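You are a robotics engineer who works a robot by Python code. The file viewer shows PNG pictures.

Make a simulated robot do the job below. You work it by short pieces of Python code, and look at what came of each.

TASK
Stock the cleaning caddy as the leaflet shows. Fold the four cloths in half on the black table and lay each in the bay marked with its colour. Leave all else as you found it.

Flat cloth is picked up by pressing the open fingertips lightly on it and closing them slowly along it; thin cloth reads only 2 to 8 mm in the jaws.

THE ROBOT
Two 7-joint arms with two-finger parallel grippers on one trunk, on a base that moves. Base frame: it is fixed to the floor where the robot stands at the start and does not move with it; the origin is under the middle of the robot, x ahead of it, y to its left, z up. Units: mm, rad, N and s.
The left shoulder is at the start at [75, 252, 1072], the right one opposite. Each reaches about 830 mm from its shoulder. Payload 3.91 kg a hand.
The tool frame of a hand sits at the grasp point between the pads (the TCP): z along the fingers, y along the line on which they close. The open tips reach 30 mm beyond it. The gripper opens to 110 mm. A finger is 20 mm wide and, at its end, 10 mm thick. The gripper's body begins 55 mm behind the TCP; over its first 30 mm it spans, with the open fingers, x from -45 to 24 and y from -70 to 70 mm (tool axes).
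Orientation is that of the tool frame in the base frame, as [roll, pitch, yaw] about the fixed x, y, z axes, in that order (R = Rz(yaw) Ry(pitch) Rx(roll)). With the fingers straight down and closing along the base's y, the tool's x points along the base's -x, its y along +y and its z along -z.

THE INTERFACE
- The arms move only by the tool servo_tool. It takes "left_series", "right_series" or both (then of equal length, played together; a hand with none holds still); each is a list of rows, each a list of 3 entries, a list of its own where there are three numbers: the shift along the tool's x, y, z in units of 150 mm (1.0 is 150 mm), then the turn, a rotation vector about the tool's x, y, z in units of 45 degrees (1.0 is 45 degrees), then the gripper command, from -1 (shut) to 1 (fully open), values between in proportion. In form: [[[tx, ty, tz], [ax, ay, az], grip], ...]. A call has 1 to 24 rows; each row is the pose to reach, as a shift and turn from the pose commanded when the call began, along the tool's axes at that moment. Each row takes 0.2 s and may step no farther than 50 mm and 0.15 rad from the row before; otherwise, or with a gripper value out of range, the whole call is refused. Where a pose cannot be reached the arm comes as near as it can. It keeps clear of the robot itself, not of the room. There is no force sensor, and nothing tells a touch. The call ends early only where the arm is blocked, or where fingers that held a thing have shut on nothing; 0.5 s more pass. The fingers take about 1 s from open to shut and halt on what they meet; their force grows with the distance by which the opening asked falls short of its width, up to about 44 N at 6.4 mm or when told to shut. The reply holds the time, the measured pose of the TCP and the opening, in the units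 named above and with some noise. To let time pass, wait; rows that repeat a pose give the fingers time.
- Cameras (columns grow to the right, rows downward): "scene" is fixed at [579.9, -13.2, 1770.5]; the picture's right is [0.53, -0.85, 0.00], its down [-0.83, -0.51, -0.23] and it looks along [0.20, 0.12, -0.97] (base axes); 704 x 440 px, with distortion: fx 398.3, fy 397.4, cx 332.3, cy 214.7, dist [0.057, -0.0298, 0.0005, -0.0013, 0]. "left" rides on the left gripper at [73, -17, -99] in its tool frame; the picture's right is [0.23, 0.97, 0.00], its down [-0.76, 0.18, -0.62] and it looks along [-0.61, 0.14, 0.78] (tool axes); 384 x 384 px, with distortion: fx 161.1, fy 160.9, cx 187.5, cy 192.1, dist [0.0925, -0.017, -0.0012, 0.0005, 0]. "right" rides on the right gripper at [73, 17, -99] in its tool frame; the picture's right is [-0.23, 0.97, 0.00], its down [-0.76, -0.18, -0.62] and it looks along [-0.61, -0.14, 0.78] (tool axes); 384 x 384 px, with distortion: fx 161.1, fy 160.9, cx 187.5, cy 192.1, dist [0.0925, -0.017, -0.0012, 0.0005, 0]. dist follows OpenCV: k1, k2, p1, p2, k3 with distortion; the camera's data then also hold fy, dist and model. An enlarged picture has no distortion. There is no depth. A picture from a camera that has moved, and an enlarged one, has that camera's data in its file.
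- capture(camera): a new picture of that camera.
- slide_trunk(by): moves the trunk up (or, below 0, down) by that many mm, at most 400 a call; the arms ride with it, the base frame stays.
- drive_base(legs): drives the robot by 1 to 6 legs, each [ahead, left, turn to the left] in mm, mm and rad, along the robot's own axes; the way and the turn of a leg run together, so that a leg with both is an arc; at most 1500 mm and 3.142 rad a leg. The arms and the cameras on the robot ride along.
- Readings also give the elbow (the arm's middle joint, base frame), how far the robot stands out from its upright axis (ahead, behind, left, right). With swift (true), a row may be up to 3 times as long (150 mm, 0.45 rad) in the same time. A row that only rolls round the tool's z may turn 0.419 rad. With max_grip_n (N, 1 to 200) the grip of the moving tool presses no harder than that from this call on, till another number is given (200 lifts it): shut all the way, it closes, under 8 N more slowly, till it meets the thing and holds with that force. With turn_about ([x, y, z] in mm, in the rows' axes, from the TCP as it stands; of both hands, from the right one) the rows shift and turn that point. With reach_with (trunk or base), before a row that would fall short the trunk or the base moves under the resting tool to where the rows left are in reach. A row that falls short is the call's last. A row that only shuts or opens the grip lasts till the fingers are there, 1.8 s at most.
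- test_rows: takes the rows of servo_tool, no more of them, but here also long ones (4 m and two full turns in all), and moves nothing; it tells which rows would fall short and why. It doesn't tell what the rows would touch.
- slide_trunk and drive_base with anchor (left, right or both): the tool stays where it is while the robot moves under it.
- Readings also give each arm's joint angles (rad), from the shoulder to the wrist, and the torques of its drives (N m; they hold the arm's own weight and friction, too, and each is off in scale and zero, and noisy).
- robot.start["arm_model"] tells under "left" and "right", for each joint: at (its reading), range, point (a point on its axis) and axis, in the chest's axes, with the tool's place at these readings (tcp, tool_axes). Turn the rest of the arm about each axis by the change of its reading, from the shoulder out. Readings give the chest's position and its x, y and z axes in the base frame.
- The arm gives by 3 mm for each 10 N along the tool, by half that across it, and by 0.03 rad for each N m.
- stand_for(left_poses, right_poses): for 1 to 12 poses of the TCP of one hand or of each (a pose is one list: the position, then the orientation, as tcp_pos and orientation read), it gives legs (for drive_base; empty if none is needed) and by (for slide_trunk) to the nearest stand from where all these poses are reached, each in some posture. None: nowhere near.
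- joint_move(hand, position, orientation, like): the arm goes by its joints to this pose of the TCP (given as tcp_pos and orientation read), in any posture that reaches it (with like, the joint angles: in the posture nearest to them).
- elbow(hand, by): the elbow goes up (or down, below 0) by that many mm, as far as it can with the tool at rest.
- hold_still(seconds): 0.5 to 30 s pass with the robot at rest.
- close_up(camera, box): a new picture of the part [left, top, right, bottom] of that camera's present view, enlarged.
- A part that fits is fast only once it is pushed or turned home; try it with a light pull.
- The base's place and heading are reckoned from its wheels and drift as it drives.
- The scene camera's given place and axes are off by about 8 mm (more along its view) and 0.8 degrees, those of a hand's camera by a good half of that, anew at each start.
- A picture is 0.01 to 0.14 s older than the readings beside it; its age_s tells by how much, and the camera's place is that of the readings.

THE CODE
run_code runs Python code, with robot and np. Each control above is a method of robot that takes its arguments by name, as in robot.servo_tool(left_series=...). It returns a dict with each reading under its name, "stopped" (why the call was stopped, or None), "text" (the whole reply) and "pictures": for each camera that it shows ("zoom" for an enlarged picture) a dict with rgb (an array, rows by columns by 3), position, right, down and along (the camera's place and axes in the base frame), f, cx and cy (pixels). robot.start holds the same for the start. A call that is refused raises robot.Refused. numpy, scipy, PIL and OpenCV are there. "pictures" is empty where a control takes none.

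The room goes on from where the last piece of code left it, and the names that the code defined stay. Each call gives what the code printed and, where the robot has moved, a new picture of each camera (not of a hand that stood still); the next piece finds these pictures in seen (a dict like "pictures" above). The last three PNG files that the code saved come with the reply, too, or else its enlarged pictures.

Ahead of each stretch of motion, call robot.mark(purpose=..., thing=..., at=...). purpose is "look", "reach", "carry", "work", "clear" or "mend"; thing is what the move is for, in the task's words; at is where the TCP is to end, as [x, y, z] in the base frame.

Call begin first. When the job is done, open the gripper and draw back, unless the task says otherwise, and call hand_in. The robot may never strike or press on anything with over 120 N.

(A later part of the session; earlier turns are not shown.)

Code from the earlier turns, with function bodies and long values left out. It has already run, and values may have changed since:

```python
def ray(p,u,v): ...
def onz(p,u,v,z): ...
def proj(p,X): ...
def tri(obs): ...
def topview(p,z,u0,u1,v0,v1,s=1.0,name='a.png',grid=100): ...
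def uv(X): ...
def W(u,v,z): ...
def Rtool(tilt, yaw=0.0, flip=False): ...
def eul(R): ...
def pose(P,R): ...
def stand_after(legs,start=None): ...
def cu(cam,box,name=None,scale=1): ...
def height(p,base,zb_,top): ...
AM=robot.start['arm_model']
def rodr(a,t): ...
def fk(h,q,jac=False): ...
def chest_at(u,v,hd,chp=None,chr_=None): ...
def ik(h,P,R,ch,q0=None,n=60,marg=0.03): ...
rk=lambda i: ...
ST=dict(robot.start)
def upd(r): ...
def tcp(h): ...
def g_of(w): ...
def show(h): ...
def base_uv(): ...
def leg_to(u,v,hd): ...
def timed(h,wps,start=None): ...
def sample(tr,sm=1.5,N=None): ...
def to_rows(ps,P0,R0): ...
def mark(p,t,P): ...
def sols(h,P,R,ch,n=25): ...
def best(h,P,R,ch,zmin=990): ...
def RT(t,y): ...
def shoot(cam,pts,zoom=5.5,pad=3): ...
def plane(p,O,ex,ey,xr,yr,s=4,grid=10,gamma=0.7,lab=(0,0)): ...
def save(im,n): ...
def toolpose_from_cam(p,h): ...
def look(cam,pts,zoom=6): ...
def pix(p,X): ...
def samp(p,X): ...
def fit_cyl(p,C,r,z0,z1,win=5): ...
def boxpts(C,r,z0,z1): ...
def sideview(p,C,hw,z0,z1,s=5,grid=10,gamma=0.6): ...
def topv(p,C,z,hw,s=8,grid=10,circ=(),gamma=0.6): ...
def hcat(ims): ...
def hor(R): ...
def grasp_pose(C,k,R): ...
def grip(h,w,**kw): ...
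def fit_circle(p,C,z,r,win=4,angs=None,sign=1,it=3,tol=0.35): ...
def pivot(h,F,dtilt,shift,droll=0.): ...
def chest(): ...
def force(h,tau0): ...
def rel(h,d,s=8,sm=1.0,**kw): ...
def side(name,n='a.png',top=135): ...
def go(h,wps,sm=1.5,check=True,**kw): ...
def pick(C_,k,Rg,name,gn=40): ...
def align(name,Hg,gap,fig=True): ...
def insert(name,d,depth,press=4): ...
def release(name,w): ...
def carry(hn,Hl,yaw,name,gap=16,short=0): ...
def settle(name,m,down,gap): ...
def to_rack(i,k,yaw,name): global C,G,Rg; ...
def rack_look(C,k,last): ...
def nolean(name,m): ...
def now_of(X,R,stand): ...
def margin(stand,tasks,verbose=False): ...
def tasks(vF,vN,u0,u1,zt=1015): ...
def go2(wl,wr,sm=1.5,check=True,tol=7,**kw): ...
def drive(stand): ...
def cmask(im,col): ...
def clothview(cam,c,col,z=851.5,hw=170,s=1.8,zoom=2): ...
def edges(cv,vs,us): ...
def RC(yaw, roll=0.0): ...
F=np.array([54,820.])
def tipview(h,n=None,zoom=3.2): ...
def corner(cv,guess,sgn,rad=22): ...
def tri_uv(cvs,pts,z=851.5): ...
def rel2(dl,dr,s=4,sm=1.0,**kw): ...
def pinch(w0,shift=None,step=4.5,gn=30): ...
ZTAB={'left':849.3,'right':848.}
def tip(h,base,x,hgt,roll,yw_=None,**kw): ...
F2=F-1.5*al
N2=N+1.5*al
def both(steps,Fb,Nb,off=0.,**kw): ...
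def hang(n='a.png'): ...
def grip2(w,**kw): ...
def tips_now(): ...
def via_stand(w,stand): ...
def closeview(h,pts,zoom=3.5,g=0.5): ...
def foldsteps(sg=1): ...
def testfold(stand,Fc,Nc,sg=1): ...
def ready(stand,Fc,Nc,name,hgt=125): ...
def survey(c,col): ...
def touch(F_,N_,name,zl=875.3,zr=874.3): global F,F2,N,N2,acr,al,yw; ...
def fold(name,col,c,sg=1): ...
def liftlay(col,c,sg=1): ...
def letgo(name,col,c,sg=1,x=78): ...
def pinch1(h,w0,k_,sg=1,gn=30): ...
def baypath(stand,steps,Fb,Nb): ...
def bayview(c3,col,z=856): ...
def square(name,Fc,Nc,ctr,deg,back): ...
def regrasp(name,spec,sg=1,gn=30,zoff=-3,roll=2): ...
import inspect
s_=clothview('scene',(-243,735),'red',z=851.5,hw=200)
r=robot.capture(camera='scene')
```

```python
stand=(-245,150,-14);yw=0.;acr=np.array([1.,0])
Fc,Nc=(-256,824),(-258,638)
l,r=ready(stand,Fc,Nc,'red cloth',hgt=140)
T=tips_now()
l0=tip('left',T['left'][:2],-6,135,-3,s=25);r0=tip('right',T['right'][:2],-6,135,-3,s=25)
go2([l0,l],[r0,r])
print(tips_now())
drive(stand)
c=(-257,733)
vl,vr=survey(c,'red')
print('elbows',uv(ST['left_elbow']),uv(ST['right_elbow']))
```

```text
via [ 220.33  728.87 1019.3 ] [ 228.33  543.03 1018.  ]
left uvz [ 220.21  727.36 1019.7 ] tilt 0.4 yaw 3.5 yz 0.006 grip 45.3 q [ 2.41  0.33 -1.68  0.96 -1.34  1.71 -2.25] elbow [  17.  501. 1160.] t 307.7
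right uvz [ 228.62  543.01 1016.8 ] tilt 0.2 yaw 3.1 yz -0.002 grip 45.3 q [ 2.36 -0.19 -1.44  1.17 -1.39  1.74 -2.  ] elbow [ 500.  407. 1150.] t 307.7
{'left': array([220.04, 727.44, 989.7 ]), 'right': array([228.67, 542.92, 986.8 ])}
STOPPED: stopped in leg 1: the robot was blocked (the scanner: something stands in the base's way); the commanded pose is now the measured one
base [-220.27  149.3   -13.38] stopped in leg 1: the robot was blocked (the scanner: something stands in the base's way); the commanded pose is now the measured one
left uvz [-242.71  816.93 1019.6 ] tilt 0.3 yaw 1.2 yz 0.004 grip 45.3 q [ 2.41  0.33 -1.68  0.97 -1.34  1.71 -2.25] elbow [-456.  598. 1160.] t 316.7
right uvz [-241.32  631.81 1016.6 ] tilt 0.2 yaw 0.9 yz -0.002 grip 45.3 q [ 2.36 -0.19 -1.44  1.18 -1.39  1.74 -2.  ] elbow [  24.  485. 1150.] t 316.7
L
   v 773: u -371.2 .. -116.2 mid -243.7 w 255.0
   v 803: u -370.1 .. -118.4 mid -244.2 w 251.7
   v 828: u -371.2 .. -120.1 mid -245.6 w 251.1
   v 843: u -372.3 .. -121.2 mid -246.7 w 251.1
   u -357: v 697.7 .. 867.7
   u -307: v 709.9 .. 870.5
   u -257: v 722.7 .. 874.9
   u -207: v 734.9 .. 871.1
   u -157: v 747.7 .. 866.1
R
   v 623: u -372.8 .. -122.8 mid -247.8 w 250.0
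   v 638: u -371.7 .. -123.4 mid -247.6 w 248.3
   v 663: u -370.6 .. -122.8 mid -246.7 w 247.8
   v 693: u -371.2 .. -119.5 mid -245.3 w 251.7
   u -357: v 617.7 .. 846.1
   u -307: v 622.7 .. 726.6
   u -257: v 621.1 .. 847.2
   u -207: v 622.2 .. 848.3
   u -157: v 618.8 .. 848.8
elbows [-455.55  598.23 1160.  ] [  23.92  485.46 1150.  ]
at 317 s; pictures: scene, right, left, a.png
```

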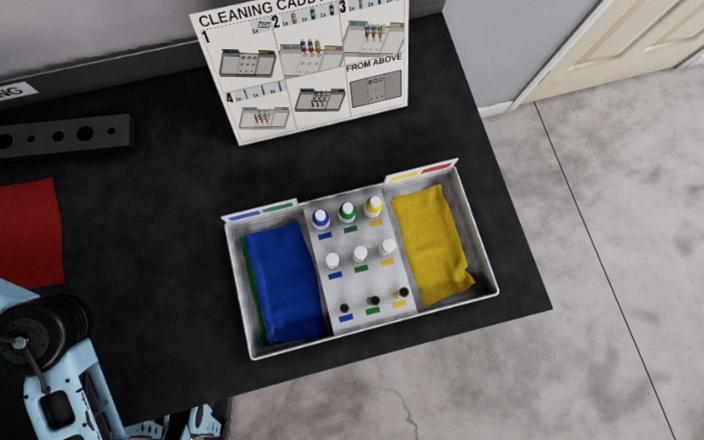

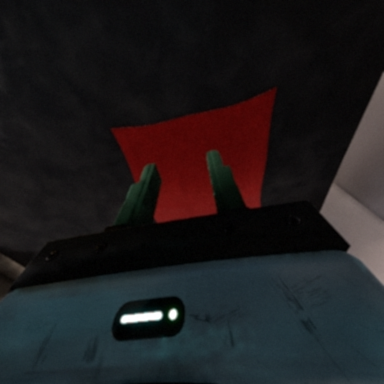

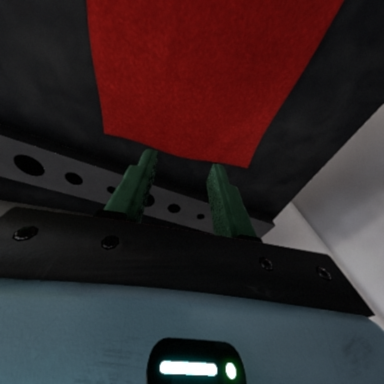

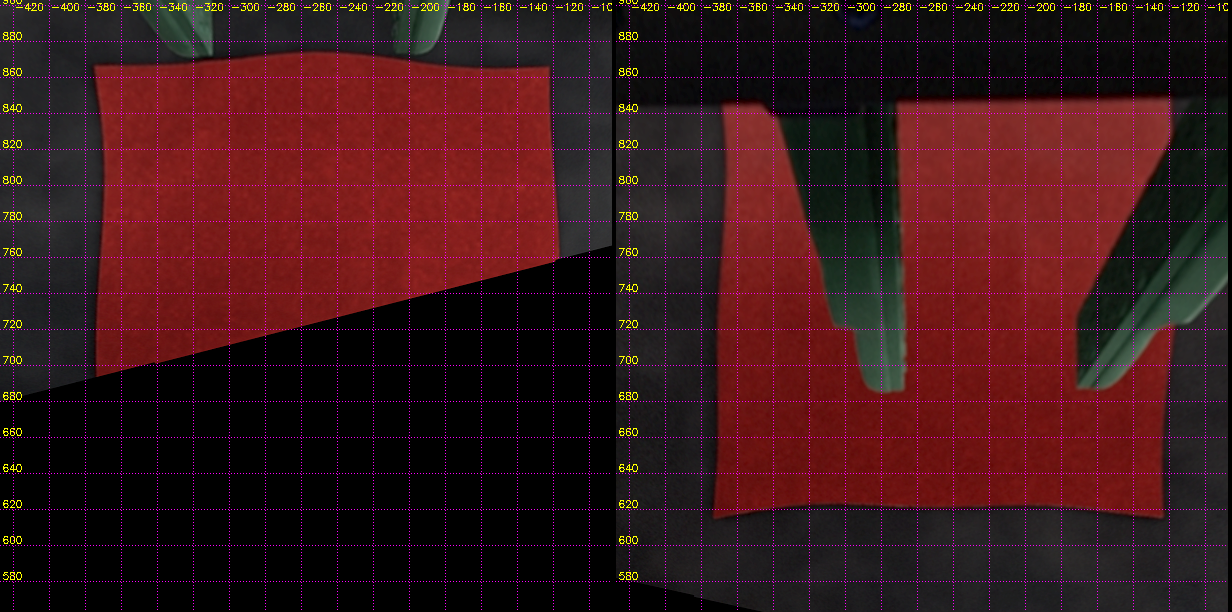

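```python
print(ST['text'][:1500] if 'text' in ST else '')
st=tuple(float(x) for x in base_uv())
testfold(st,(-247,833),(-250.5,648))
testfold(st,(-247,828),(-250.5,648))
```

```text
t: 316.7
left_tcp_pos: [390.1, 757.7, 1019.6]
left_orientation: [3.138, 0.003, -2.314]
left_grip_width: 45.3
left_joint angles: [2.409, 0.328, -1.681, 0.967, -1.344, 1.71, -2.25]
left_joint torques: [16.94, -0.17, 4.37, -1.66, -0.03, 0.02, -0.02]
left_elbow: [85.1, 747.1, 1160.0]
right_tcp_pos: [263.0, 623.1, 1016.6]
right_orientation: [-3.14, -0.004, -2.319]
right_grip_width: 45.3
right_joint angles: [2.356, -0.187, -1.438, 1.176, -1.389, 1.74, -1.995]
right_joint torques: [16.23, 2.28, 6.97, -1.39, 0.05, 0.11, 0.04]
right_elbow: [353.2, 333.9, 1150.0]
trunk travel left (down, up): [-336.0, 179.0]
robot x, y, heading: [-55.7, 260.2, 0.573]
stands out: [700.0, 310.0, 400.0, 320.0]
chest position: [-10.9, 290.1, 1082.6]
chest axes: [[0.7145, 0.463, -0.5245], [-0.5438, 0.8392, 0.0], [0.4402, 0.2853, 0.8514]]
stopped in leg 1: the robot was blocked (the scanner: something stands in the base's way); the commanded pose is now the measured one
(-220.26606115837308, 149.2963238052961, -13.381661787777249) 14 rows; left hand would fall short: row 11 (row 11: the arm is stretched; short by 6.0 mm and 0.0 rad; another posture of the arm reaches the last pose; with reach_with the robot looks for a place from which the rows are in reach)
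right hand would fall short: row 1, 2 (row 1: the arm would meet the robot's body; short by 12.0 mm and 0.0 rad; another posture of the arm reaches the last pose; with reach_with the robot looks for a place from which the rows are in reach)
(-220.26606115837308, 149.2963238052961, -13.381661787777249) 14 rows; right hand would fall short: row 1, 2 (row 1: the arm would meet the robot's body; short by 12.0 mm and 0.0 rad; another posture of the arm reaches the last pose; with reach_with the robot looks for a place from which the rows are in reach)
at 317 s; pictures: scene
```

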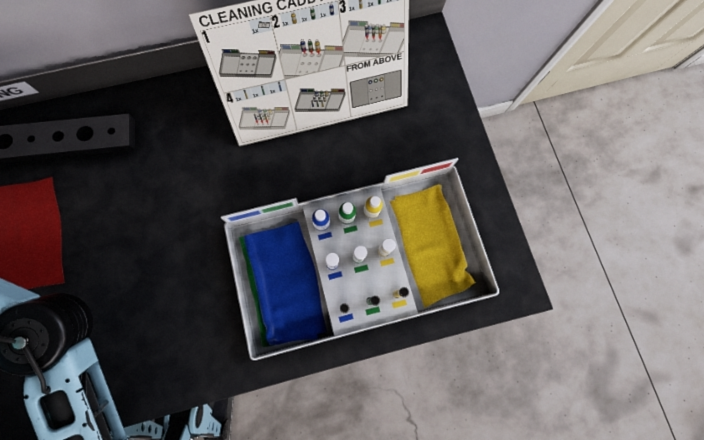

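```python
print(AM['right']['range'],AM['left']['range'])
def tf(Fc,Nc,steps,yw_=0):
    l=[tip('left',np.array(Fc,float),x,h_,r_,yw_=yw_,s=s) for x,h_,r_,s in steps]
    r=[tip('right',np.array(Nc,float),x,h_,r_,yw_=yw_,s=s) for x,h_,r_,s in steps]
    go2(l,r,test=True)
lift,lay=foldsteps(1)
Fc,Nc=(-247,830),(-250.5,648)
tf(Fc,Nc,[(0,16,0,30),(0,-4,0,10)])
tf(Fc,Nc,[(0,16,0,30),(0,-4,0,20)]+[(x,h+4,r,30) for x,h,r,s in lift])
tf(Fc,Nc,[(0,16,0,45),(0,-4,0,45)]+[(x,h+4,r,40) for x,h,r,s in lift]+[(x,h,r,40) for x,h,r,s in lay])
tf(Fc,Nc,[(0,16,0,45),(82,10,15,30),(84,18,10,20),(78,22,0,10),(70,-3,2,10)])
```

```text
[[-1.15192, 2.96706], [-0.40143, 2.56563], [-2.56563, 2.56563], [0.03491, 2.51327], [-2.86234, 2.86234], [-2.00713, 2.00713], [-3.00197, 3.00197]] [[-1.15192, 2.96706], [-0.40143, 2.56563], [-2.56563, 2.56563], [0.03491, 2.51327], [-2.86234, 2.86234], [-2.00713, 2.00713], [-3.00197, 3.00197]]
8 rows; every row is in reach
12 rows; right hand would fall short: row 11, 12 (row 11: the arm would meet the robot's body; short by 7.0 mm and 0.017 rad; the last pose is in reach with the trunk moved by 50.0 mm; with reach_with the robot looks for a place from which the rows are in reach)
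14 rows; left hand would fall short: row 13, 14 (row 13: the arm is stretched; short by 12.0 mm and 0.0 rad; the last pose is in reach with the trunk moved by -200.0 mm; with reach_with the robot looks for a place from which the rows are in reach)
12 rows; every row is in reach
at 317 s; pictures: scene
```

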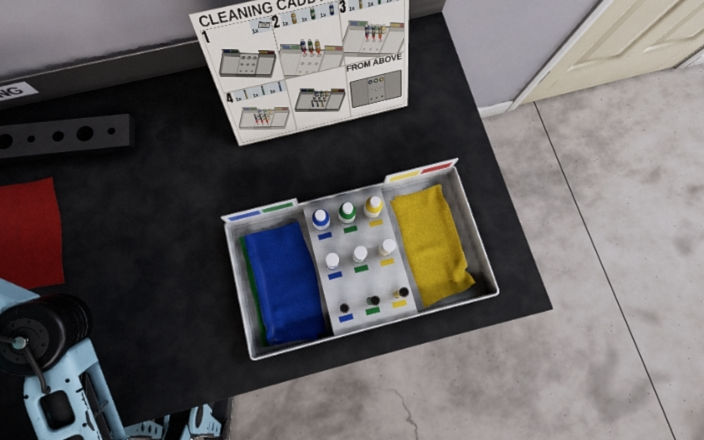

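```python
def fs(x0=-45,r0=18,xe=80,re=9):
    lift=[(0,35,0,14),(-10,85,7,22),(x0,128,r0,22)]
    lay=[(x0+7,113,r0,16),(-8,103,16,20),(28,82,14,22),(xe-22,50,11,22),(xe-6,22,re,18),(xe,10,re,10)]
    return lift,lay
for Fc,Nc in [((-247,830),(-250.5,648)),((-247,826),(-250.5,650))]:
  for args in [(-45,18,80,9),(-40,18,76,9),(-48,20,78,6)]:
    lift,lay=fs(*args);print(Fc,args)
    tf(Fc,Nc,[(0,16,0,30),(0,-4,0,20)]+[(x,h+4,r,30) for x,h,r,s in lift]+[(lift[-1][0],lift[-1][1]+4,lift[-1][2],1)])
    tf(Fc,Nc,[(0,16,0,35),(0,-4,0,25)]+[(x,h+4,r,25) for x,h,r,s in lift]+[(x,h,r,25) for x,h,r,s in lay])
```

```text
(-247, 830) (-45, 18, 80, 9)
12 rows; every row is in reach
19 rows; every row is in reach
(-247, 830) (-40, 18, 76, 9)
12 rows; every row is in reach
19 rows; every row is in reach
(-247, 830) (-48, 20, 78, 6)
12 rows; every row is in reach
19 rows; every row is in reach
(-247, 826) (-45, 18, 80, 9)
12 rows; every row is in reach
19 rows; every row is in reach
(-247, 826) (-40, 18, 76, 9)
12 rows; every row is in reach
19 rows; every row is in reach
(-247, 826) (-48, 20, 78, 6)
12 rows; every row is in reach
19 rows; every row is in reach
at 317 s; pictures: scene
```

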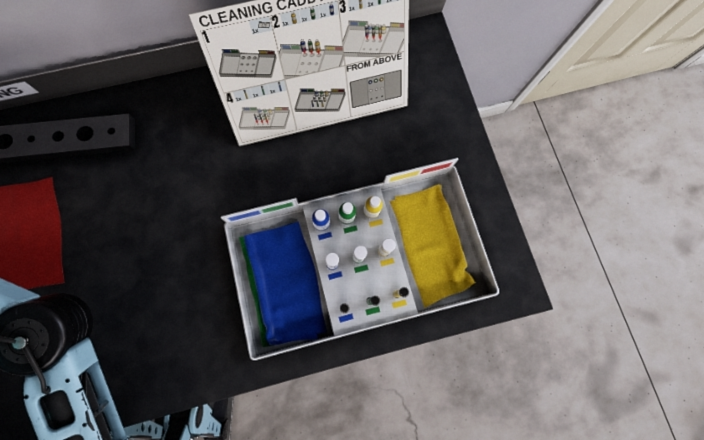

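```python
foldsteps=lambda sg=1: fs(-48,20,80,8)
lag=touch((-246.6,830),(-250.4,648),'red cloth')
hang('a.png')
```

```text
left uvz [-246.6   829.96  879.2 ] tilt 0.3 yaw -0.8 yz 0.002 grip 45.3 q [ 2.19  0.36 -1.72  1.   -1.45  1.49 -2.29] elbow [-462.  610. 1089.] t 318.8
right uvz [-250.6   647.85  878.  ] tilt 0.4 yaw -0.9 yz -0.005 grip 45.3 q [ 2.14 -0.22 -1.61  1.16 -1.55  1.54 -1.98] elbow [  15.  494. 1076.] t 318.8
give {'left': np.float64(3.900000000000091), 'right': np.float64(3.7000000000000455)}
at 319 s; pictures: scene, right, left, a.png
```

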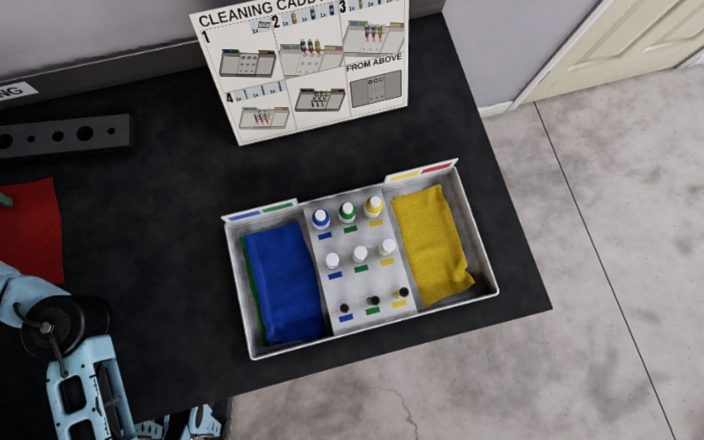

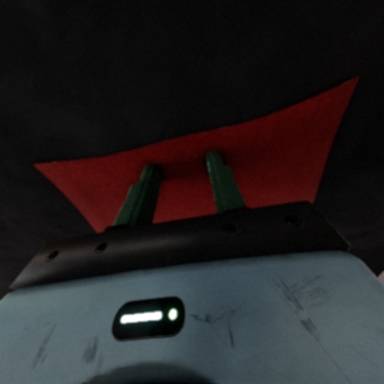

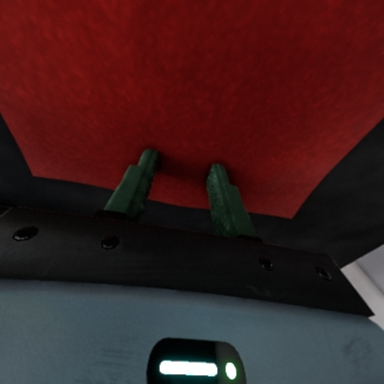

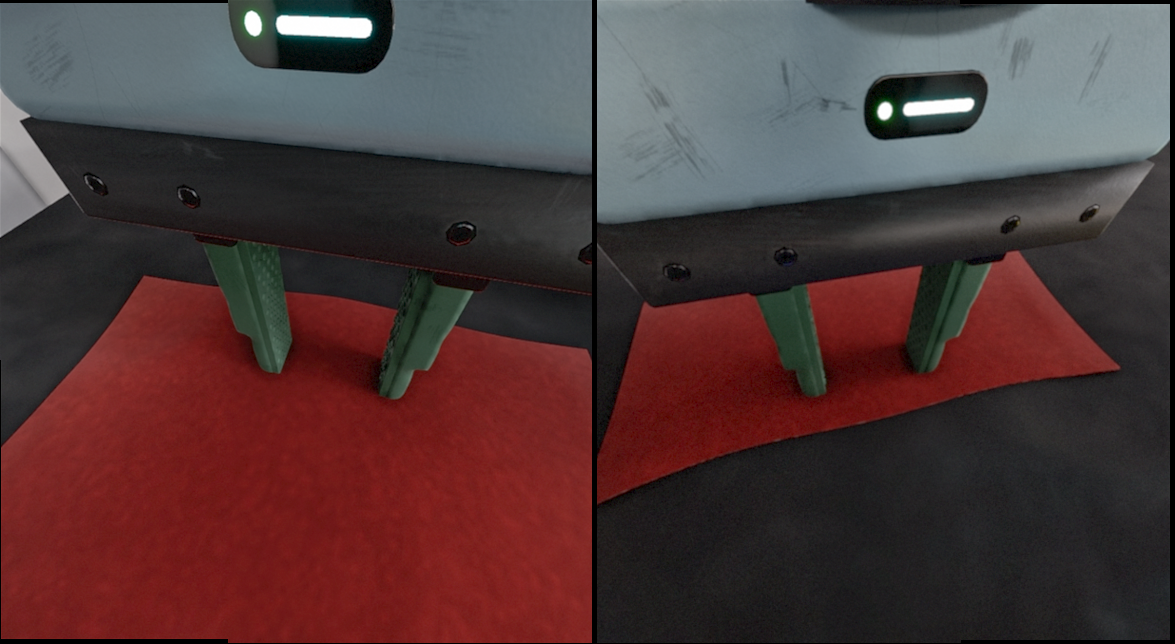

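```python
mark('work','red cloth',W(*(F+acr*80),890))
pinch(46)
hang('a.png')
lift,lay=foldsteps(1)
go2([tip('left',F2,x,h+4,r,s=s) for x,h,r,s in lift]+[tip('left',F2,x,h,r,s=s) for x,h,r,s in lay],[tip('right',N2,x,h+4,r,s=s) for x,h,r,s in lift]+[tip('right',N2,x,h,r,s=s) for x,h,r,s in lay],test=True)
```

```text
left uvz [-246.4   829.32  879.  ] tilt 0.2 yaw -1.3 yz 0.001 grip 2.2 q [ 2.19  0.36 -1.72  1.01 -1.45  1.49 -2.29] elbow [-462.  610. 1088.] t 322.8
right uvz [-249.74  648.4   877.9 ] tilt 0.2 yaw -1.3 yz -0.002 grip 2.2 q [ 2.14 -0.21 -1.6   1.16 -1.55  1.54 -1.98] elbow [  17.  494. 1075.] t 322.8
19 rows; every row is in reach
at 323 s; pictures: scene, right, left, a.png
```

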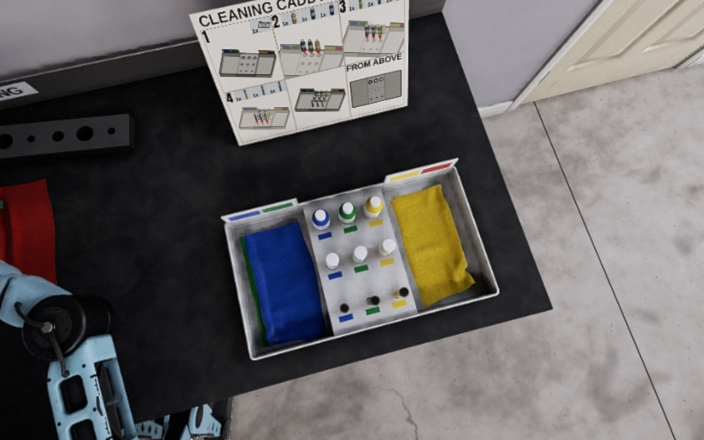

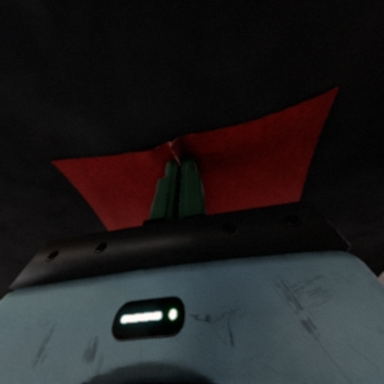

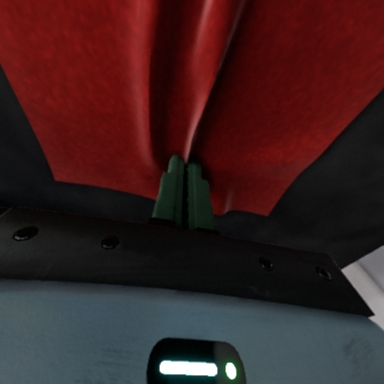

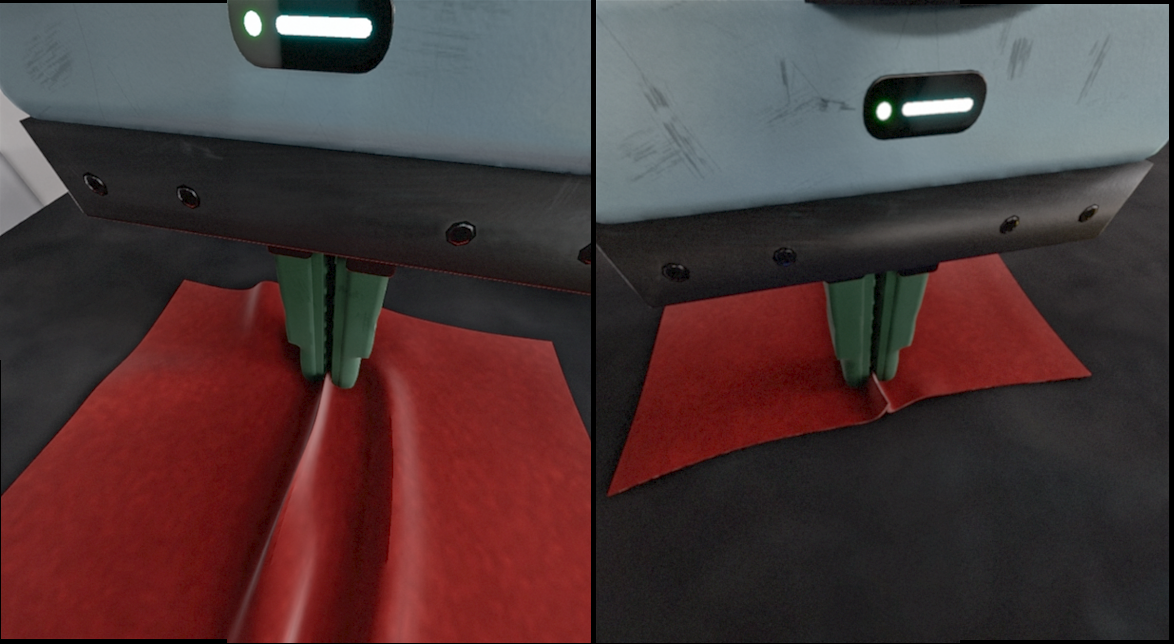

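```python
c=(-246,745)
liftlay('red',c)
```

```text
left uvz [-285.28  830.28 1006.6 ] tilt 19.9 yaw -1.1 yz 0.340 grip 2.2 q [ 2.4   0.23 -1.8   0.83 -1.51  1.88 -2.4 ] elbow [-423.  599. 1157.] t 325.1
right uvz [-288.31  650.63 1005.3 ] tilt 20.2 yaw -1.3 yz 0.345 grip 2.2 q [ 2.22 -0.17 -1.34  1.17 -1.41  1.49 -1.99] elbow [  32.  492. 1111.] t 325.1
left uvz [-161.81  826.19  888.6 ] tilt 8.3 yaw -1.2 yz 0.144 grip 2.2 q [ 2.17 -0.04 -1.74  0.54 -1.5   1.63 -2.37] elbow [-333.  589. 1084.] t 329.5
right uvz [-166.51  647.56  887.5 ] tilt 8.1 yaw -1.2 yz 0.141 grip 2.2 q [ 2.09  0.11 -1.52  1.46 -1.55  1.49 -2.  ] elbow [ 123.  485. 1062.] t 329.5
at 330 s; pictures: scene, right, left, b.png, a.png, c.png
```

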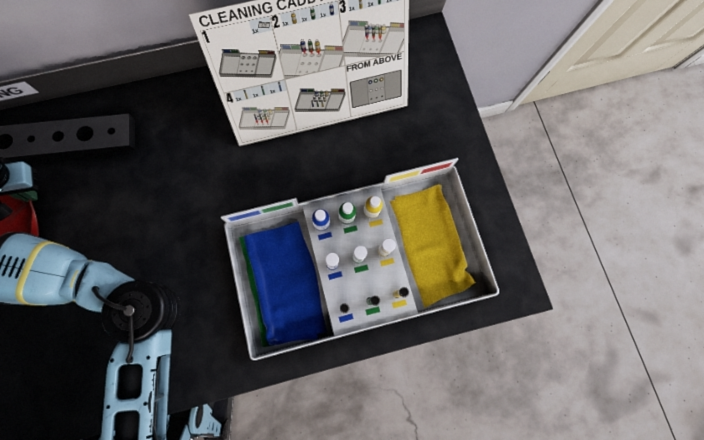

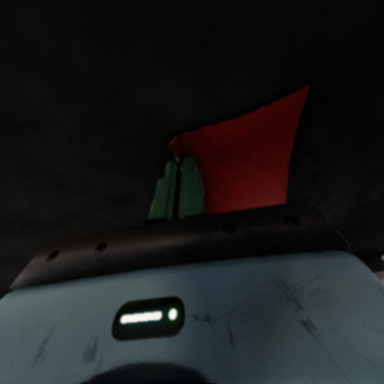

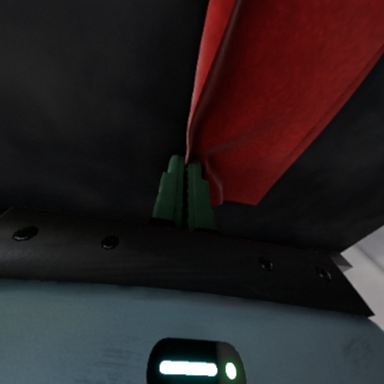

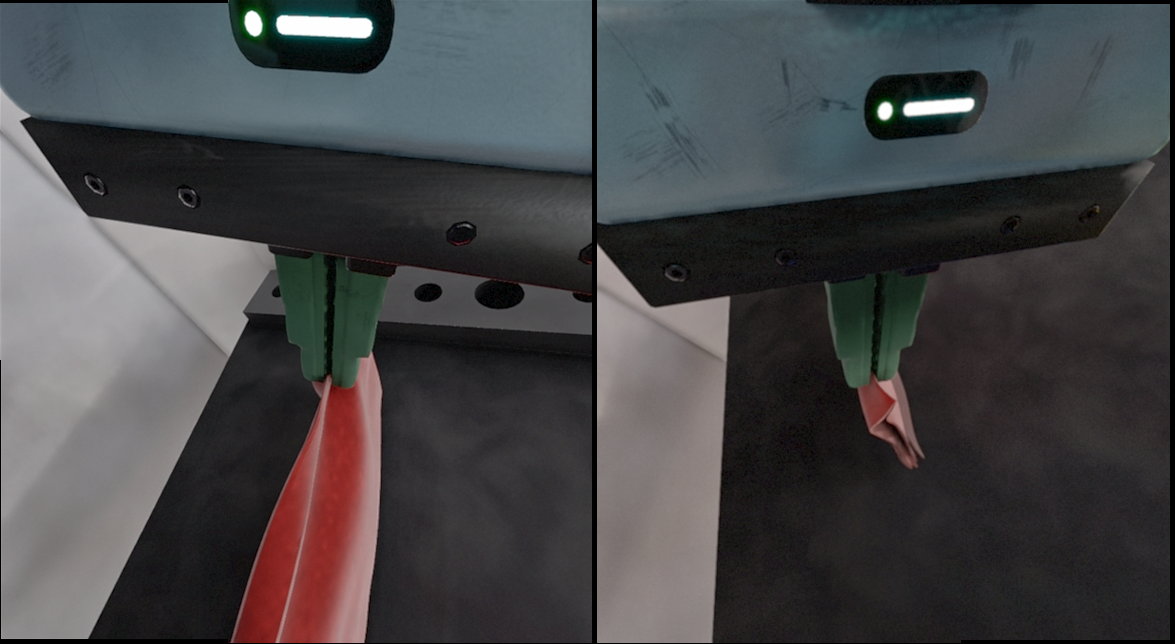

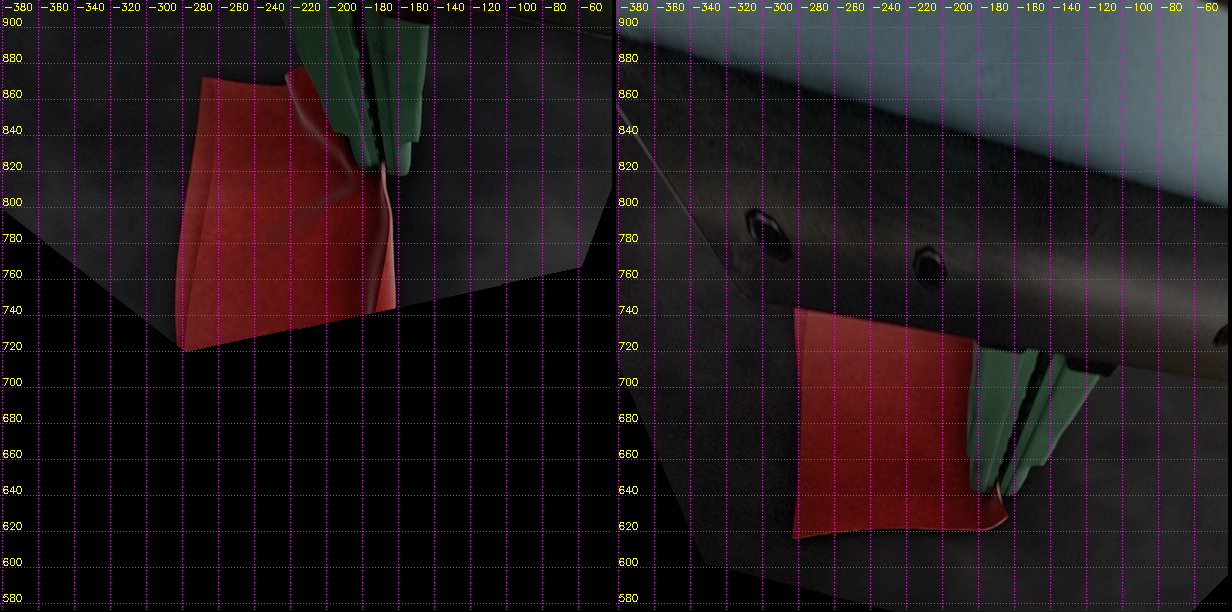

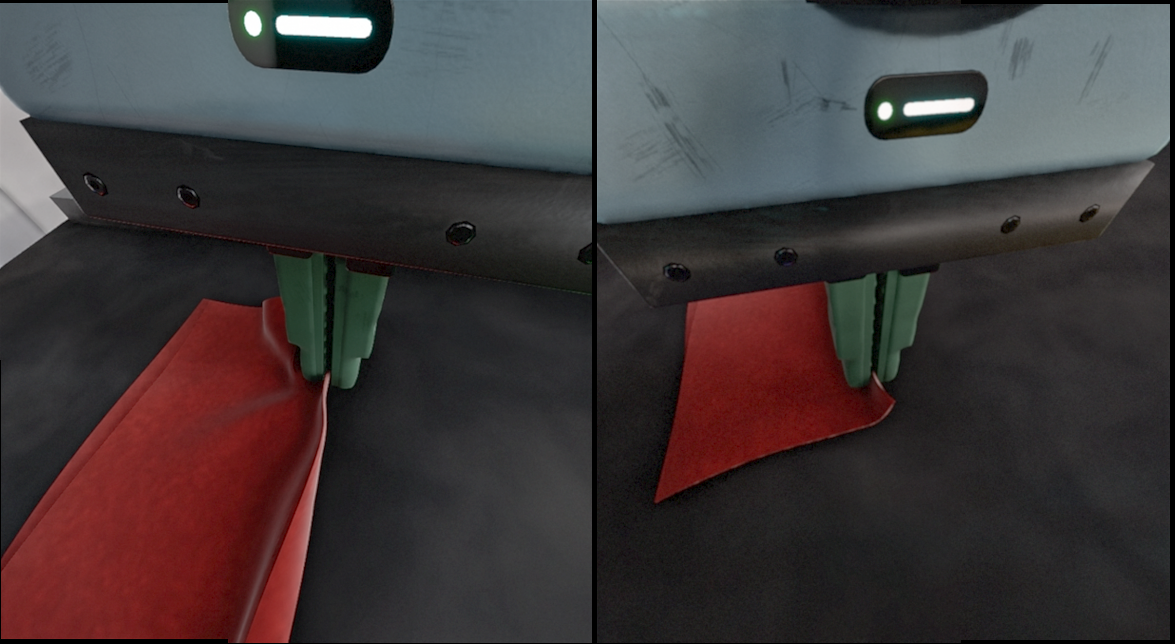

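```python
p=shoot('left',[W(u,v,z) for u in(-250,-140) for v in (800,890) for z in(850,885)],zoom=5)
a=(255*(p['rgb'][::-1,::-1]/255.)**0.6).astype(np.uint8)
p2=shoot('scene',[W(u,v,z) for u in(-280,-120) for v in (760,900) for z in(850,885)],zoom=6)
save(hcat([a,(255*(p2['rgb']/255.)**0.7).astype(np.uint8)]),'a.png')
```

```text
at 330 s; pictures: a.png
```

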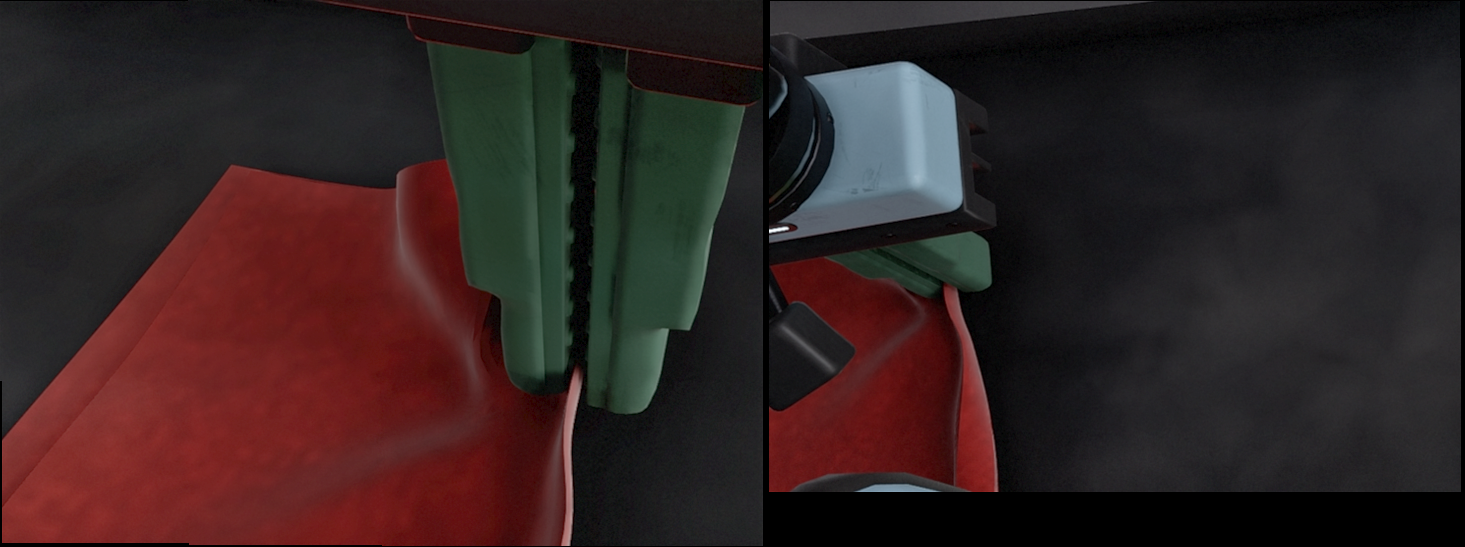

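```python
mark('clear','red cloth',W(*(F+acr*76),901))
grip2(31)
both([(81,18,5,8),(76,22,0,8)],F2,N2,sm=1.0)
c2=(-215,745);a=clothview('left',c2,'red',z=853);b=clothview('right',c2,'red',z=849);s_=clothview('scene',c2,'red',z=853)
save(hcat([a['im'],b['im'],s_['im']]),'a.png');hang('c.png');print(tips_now())
```

```text
left uvz [-171.26  827.38  901.6 ] tilt 0.4 yaw -1.3 yz -0.007 grip 31.0 q [ 2.21  0.12 -1.72  0.76 -1.41  1.54 -2.31] elbow [-385.  604. 1097.] t 331.9
right uvz [-173.99  648.14  900.  ] tilt 0.1 yaw -1.2 yz -0.002 grip 31.3 q [ 2.15  0.01 -1.55  1.37 -1.55  1.6  -1.99] elbow [  91.  490. 1082.] t 331.9
{'left': array([-171.07,  827.31,  871.6 ]), 'right': array([-173.95,  648.14,  870.  ])}
at 332 s; pictures: scene, right, left, a.png, c.png
```

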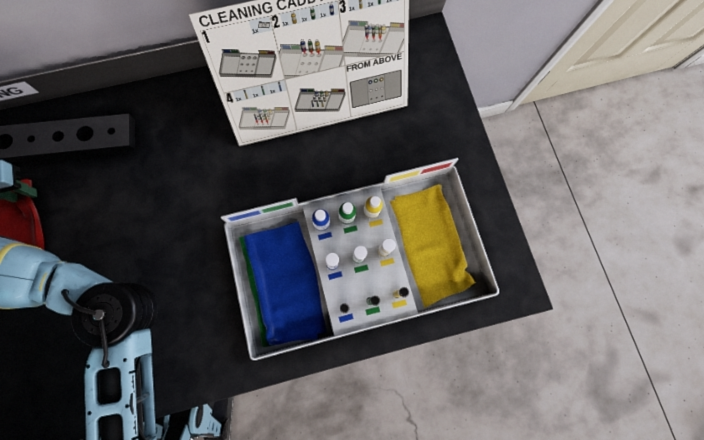

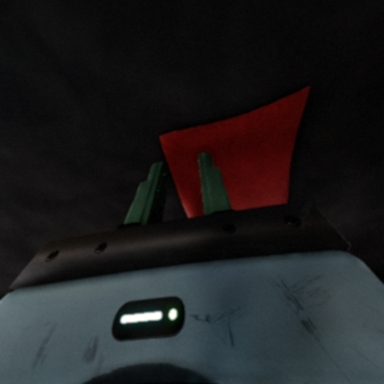

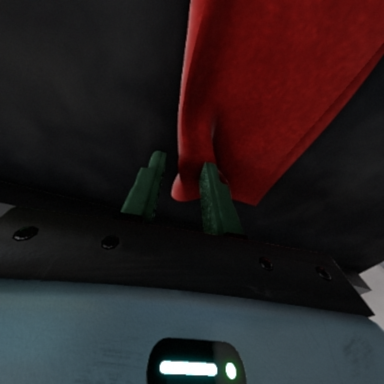

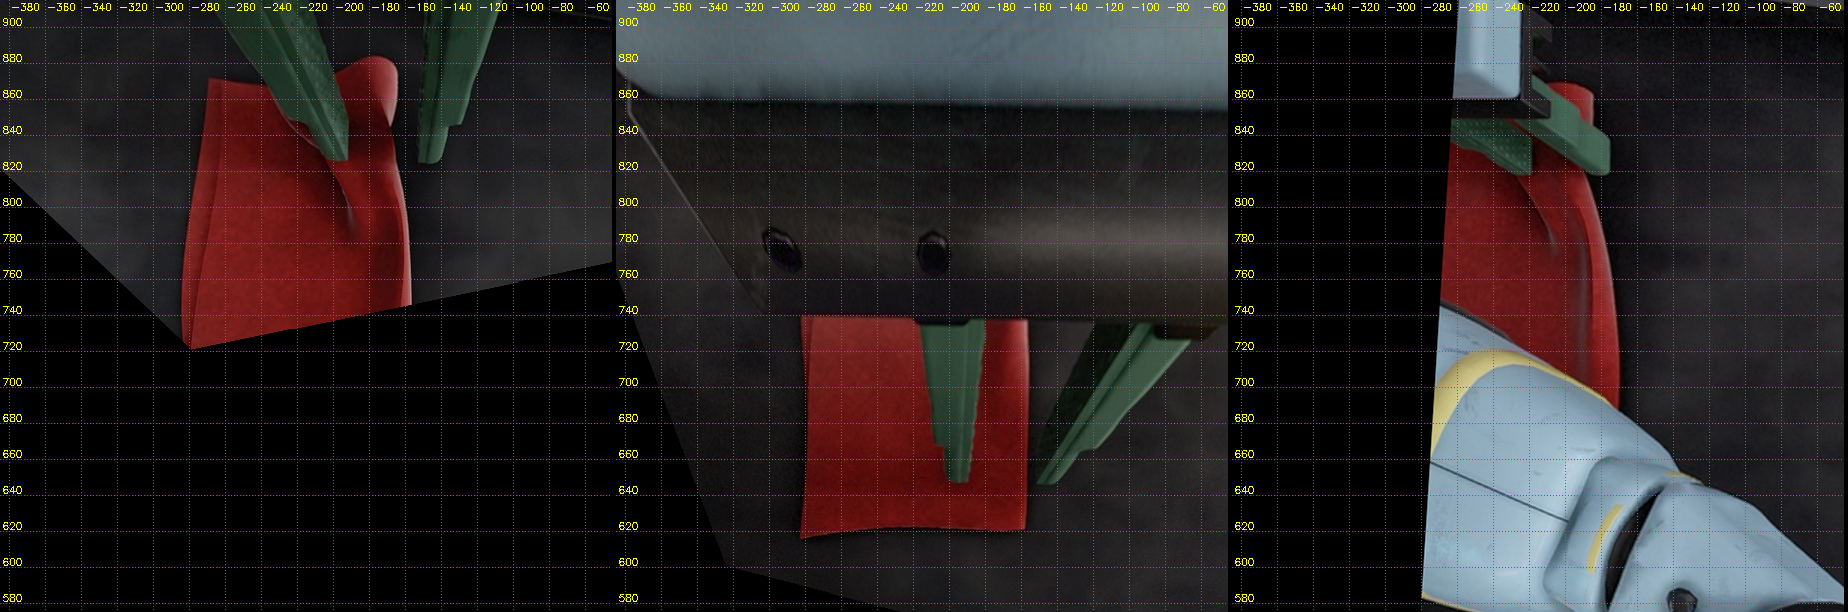

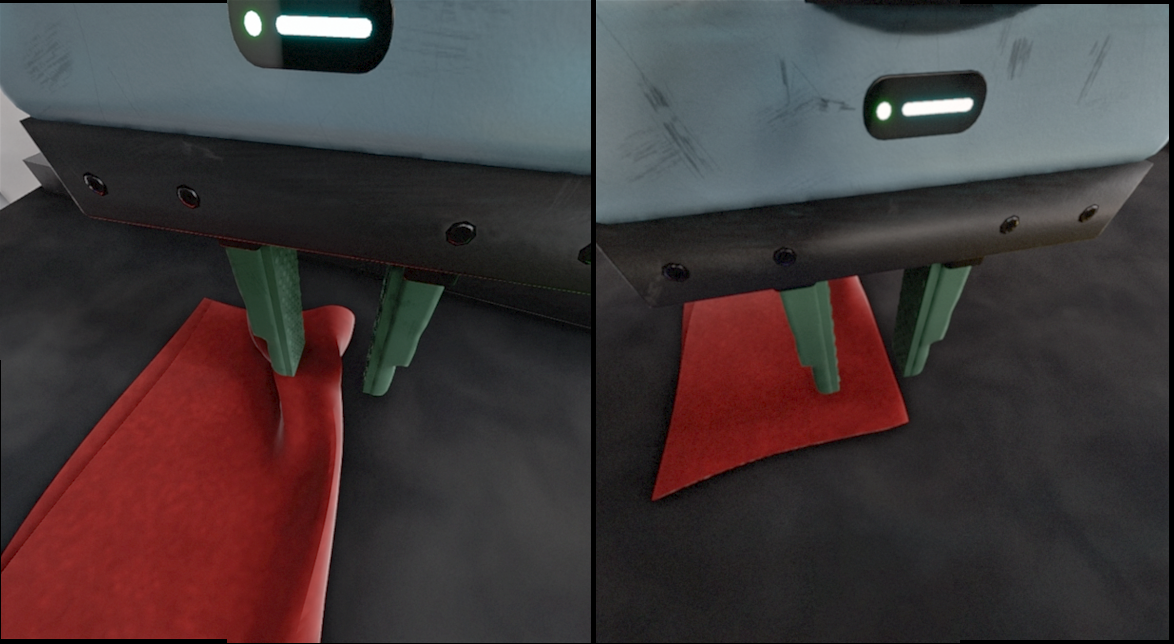

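```python
p=shoot('left',[W(u,v,z) for u in(-260,-140) for v in (770,890) for z in(850,885)],zoom=4.5)
a=(255*(p['rgb'][::-1,::-1]/255.)**0.6).astype(np.uint8)
p2=shoot('scene',[W(u,v,z) for u in(-280,-120) for v in (720,900) for z in(850,885)],zoom=6)
save(hcat([a,(255*(p2['rgb']/255.)**0.7).astype(np.uint8)]),'a.png')
p3=shoot('right',[W(u,v,z) for u in(-290,-140) for v in (610,750) for z in(850,885)],zoom=3)
save((255*(p3['rgb'][::-1,::-1]/255.)**0.6).astype(np.uint8),'b.png')
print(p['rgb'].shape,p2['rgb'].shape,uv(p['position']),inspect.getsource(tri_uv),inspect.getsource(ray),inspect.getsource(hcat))
```

```text
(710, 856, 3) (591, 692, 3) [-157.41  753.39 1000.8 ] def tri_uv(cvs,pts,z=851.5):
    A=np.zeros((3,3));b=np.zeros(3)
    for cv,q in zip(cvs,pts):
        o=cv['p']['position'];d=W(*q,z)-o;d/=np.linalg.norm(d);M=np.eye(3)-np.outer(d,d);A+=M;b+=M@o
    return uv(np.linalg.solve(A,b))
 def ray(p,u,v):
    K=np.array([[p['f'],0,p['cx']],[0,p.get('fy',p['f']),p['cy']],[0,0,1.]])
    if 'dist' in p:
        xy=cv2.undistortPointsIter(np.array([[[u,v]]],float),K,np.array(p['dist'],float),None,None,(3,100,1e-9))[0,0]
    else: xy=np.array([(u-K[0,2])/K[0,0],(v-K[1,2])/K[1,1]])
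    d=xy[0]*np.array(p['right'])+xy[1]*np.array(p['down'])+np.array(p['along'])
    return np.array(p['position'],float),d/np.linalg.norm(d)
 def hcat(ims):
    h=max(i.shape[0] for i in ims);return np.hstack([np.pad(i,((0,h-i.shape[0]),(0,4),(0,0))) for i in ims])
at 332 s; pictures: a.png, b.png
```

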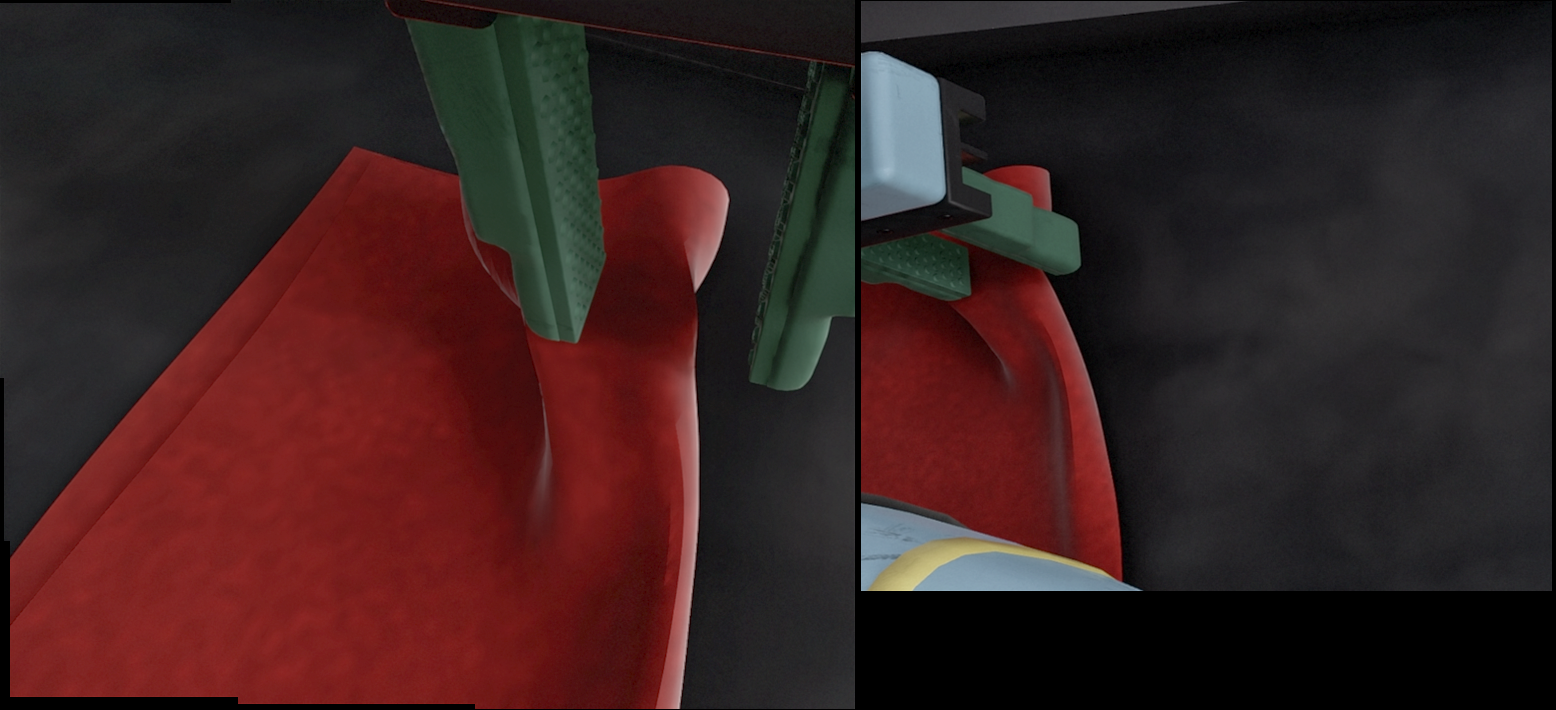

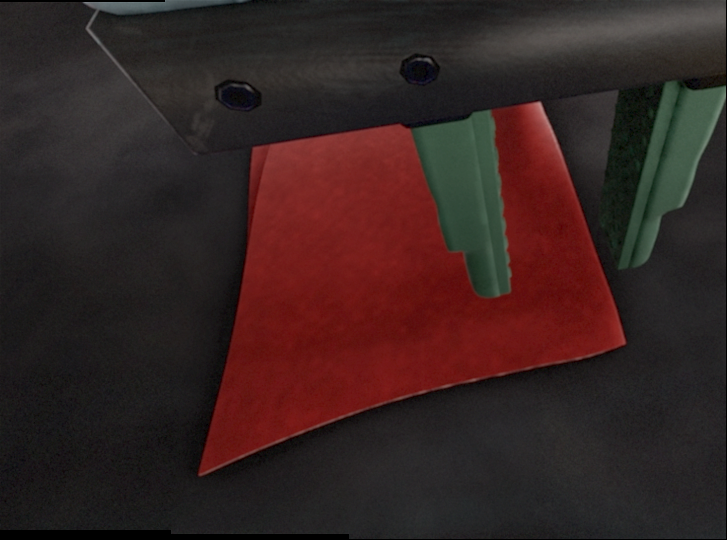

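```python
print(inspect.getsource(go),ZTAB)
def tipx(uin,v,hgt,w,roll=0.,**kw):
    return tip('left',np.array([uin+w/2,v]),0,hgt-(w/2+5)*np.sin(np.radians(roll)),roll,yw_=0,w=w,**kw)
def sweep(v,roll=0):
    return [tipx(-190,829,33,36,s=12),tipx(-230,v,32,88,roll,s=14,T=4),tipx(-230,v,5,88,roll,s=10),tipx(-230,v,5,88,roll,T=0.6),tipx(-171,v,5,34,roll,T=8)]
for v in (836,842,848):
    for ro in (0,-3):
        print(v,ro,end=' ');go('left',sweep(v,ro),sm=1.0,test=True)
```

```text
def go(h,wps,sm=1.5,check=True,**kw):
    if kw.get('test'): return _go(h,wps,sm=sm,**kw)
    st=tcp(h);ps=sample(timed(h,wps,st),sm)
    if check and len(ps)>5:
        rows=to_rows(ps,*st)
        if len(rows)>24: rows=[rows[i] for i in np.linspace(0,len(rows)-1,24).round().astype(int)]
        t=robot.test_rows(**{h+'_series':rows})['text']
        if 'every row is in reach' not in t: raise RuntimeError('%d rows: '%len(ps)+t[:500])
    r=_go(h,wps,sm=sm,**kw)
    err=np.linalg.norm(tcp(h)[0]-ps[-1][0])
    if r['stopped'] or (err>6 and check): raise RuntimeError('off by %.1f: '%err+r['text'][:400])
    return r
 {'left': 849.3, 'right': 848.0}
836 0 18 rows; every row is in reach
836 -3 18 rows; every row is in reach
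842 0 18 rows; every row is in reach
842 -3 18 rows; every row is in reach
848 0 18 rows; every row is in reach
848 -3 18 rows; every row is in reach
at 332 s; pictures: scene
```

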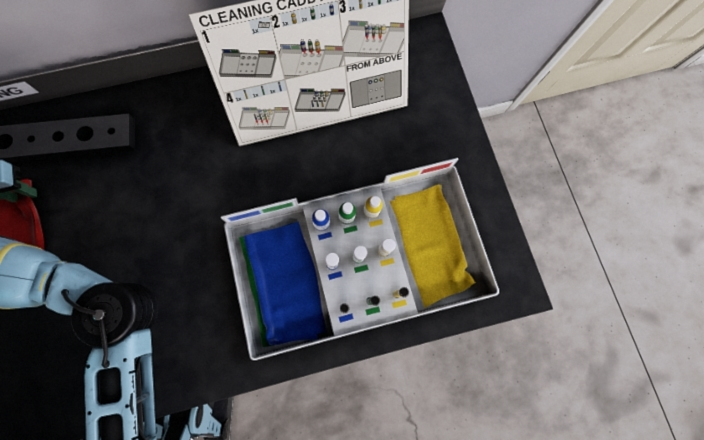

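```python
S=sweep(845,-2)
mark('work','red cloth',S[-1]['P'])
go('left',S[:3],sm=1.0)
def farview(n='a.png'):
    p=shoot('left',[W(u,v,z) for u in(-280,-120) for v in (770,890) for z in(850,885)],zoom=3.5)
    a=(255*(p['rgb'][::-1,::-1]/255.)**0.6).astype(np.uint8)
    cv=clothview('left',(-200,800),'red',z=853,hw=110,s=2.8)
    s_=clothview('scene',(-200,800),'red',z=853,hw=110,s=2.8)
    save(hcat([a,cv['im'],s_['im']]),n);print(tips_now());return cv
cv=farview()
```

```text
left uvz [-187.09  844.9   886.  ] tilt 1.5 yaw 0.1 yz -0.027 grip 87.7 q [ 2.18  0.13 -1.71  0.67 -1.41  1.51 -2.37] elbow [-385.  604. 1085.] t 333.9
{'left': array([-186.29,  844.96,  856.01]), 'right': array([-174.26,  648.01,  870.1 ])}
at 334 s; pictures: scene, left
```

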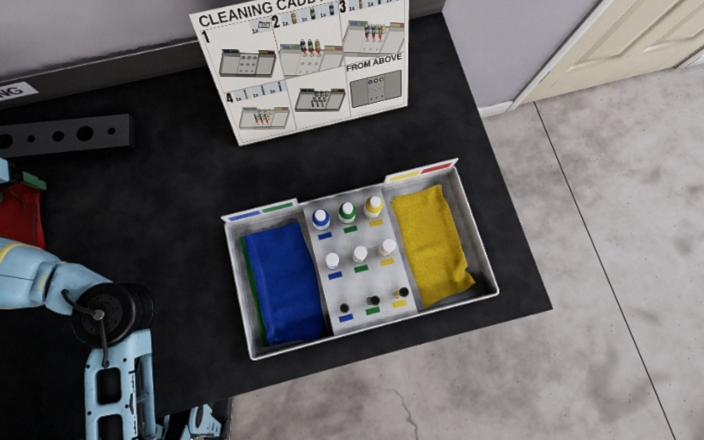

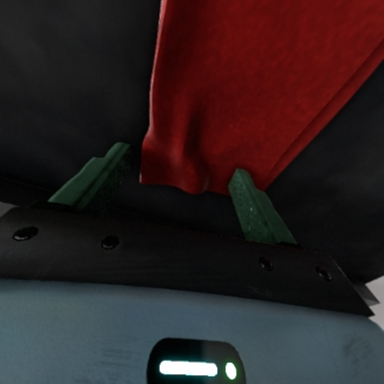

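```python
cv=farview('b.png')
```

```text
{'left': array([-186.29,  844.96,  856.01]), 'right': array([-174.26,  648.01,  870.1 ])}
at 334 s; pictures: none, as the robot has not moved
```

```python
def farview():
    p=shoot('left',[W(u,v,z) for u in(-280,-120) for v in (770,890) for z in(850,885)],zoom=3.5)
    a=(255*(p['rgb'][::-1,::-1]/255.)**0.6).astype(np.uint8)
    cv=clothview('left',(-200,800),'red',z=853,hw=110,s=2.8)
    s_=clothview('scene',(-200,800),'red',z=853,hw=110,s=2.8)
    print(a.shape);save(a,'a.png');save(hcat([cv['im'],s_['im']]),'b.png');print(tips_now());return cv
cv=farview()
```

```text
(800, 1062, 3)
{'left': array([-186.29,  844.96,  856.01]), 'right': array([-174.26,  648.01,  870.1 ])}
at 334 s; pictures: a.png, b.png
```

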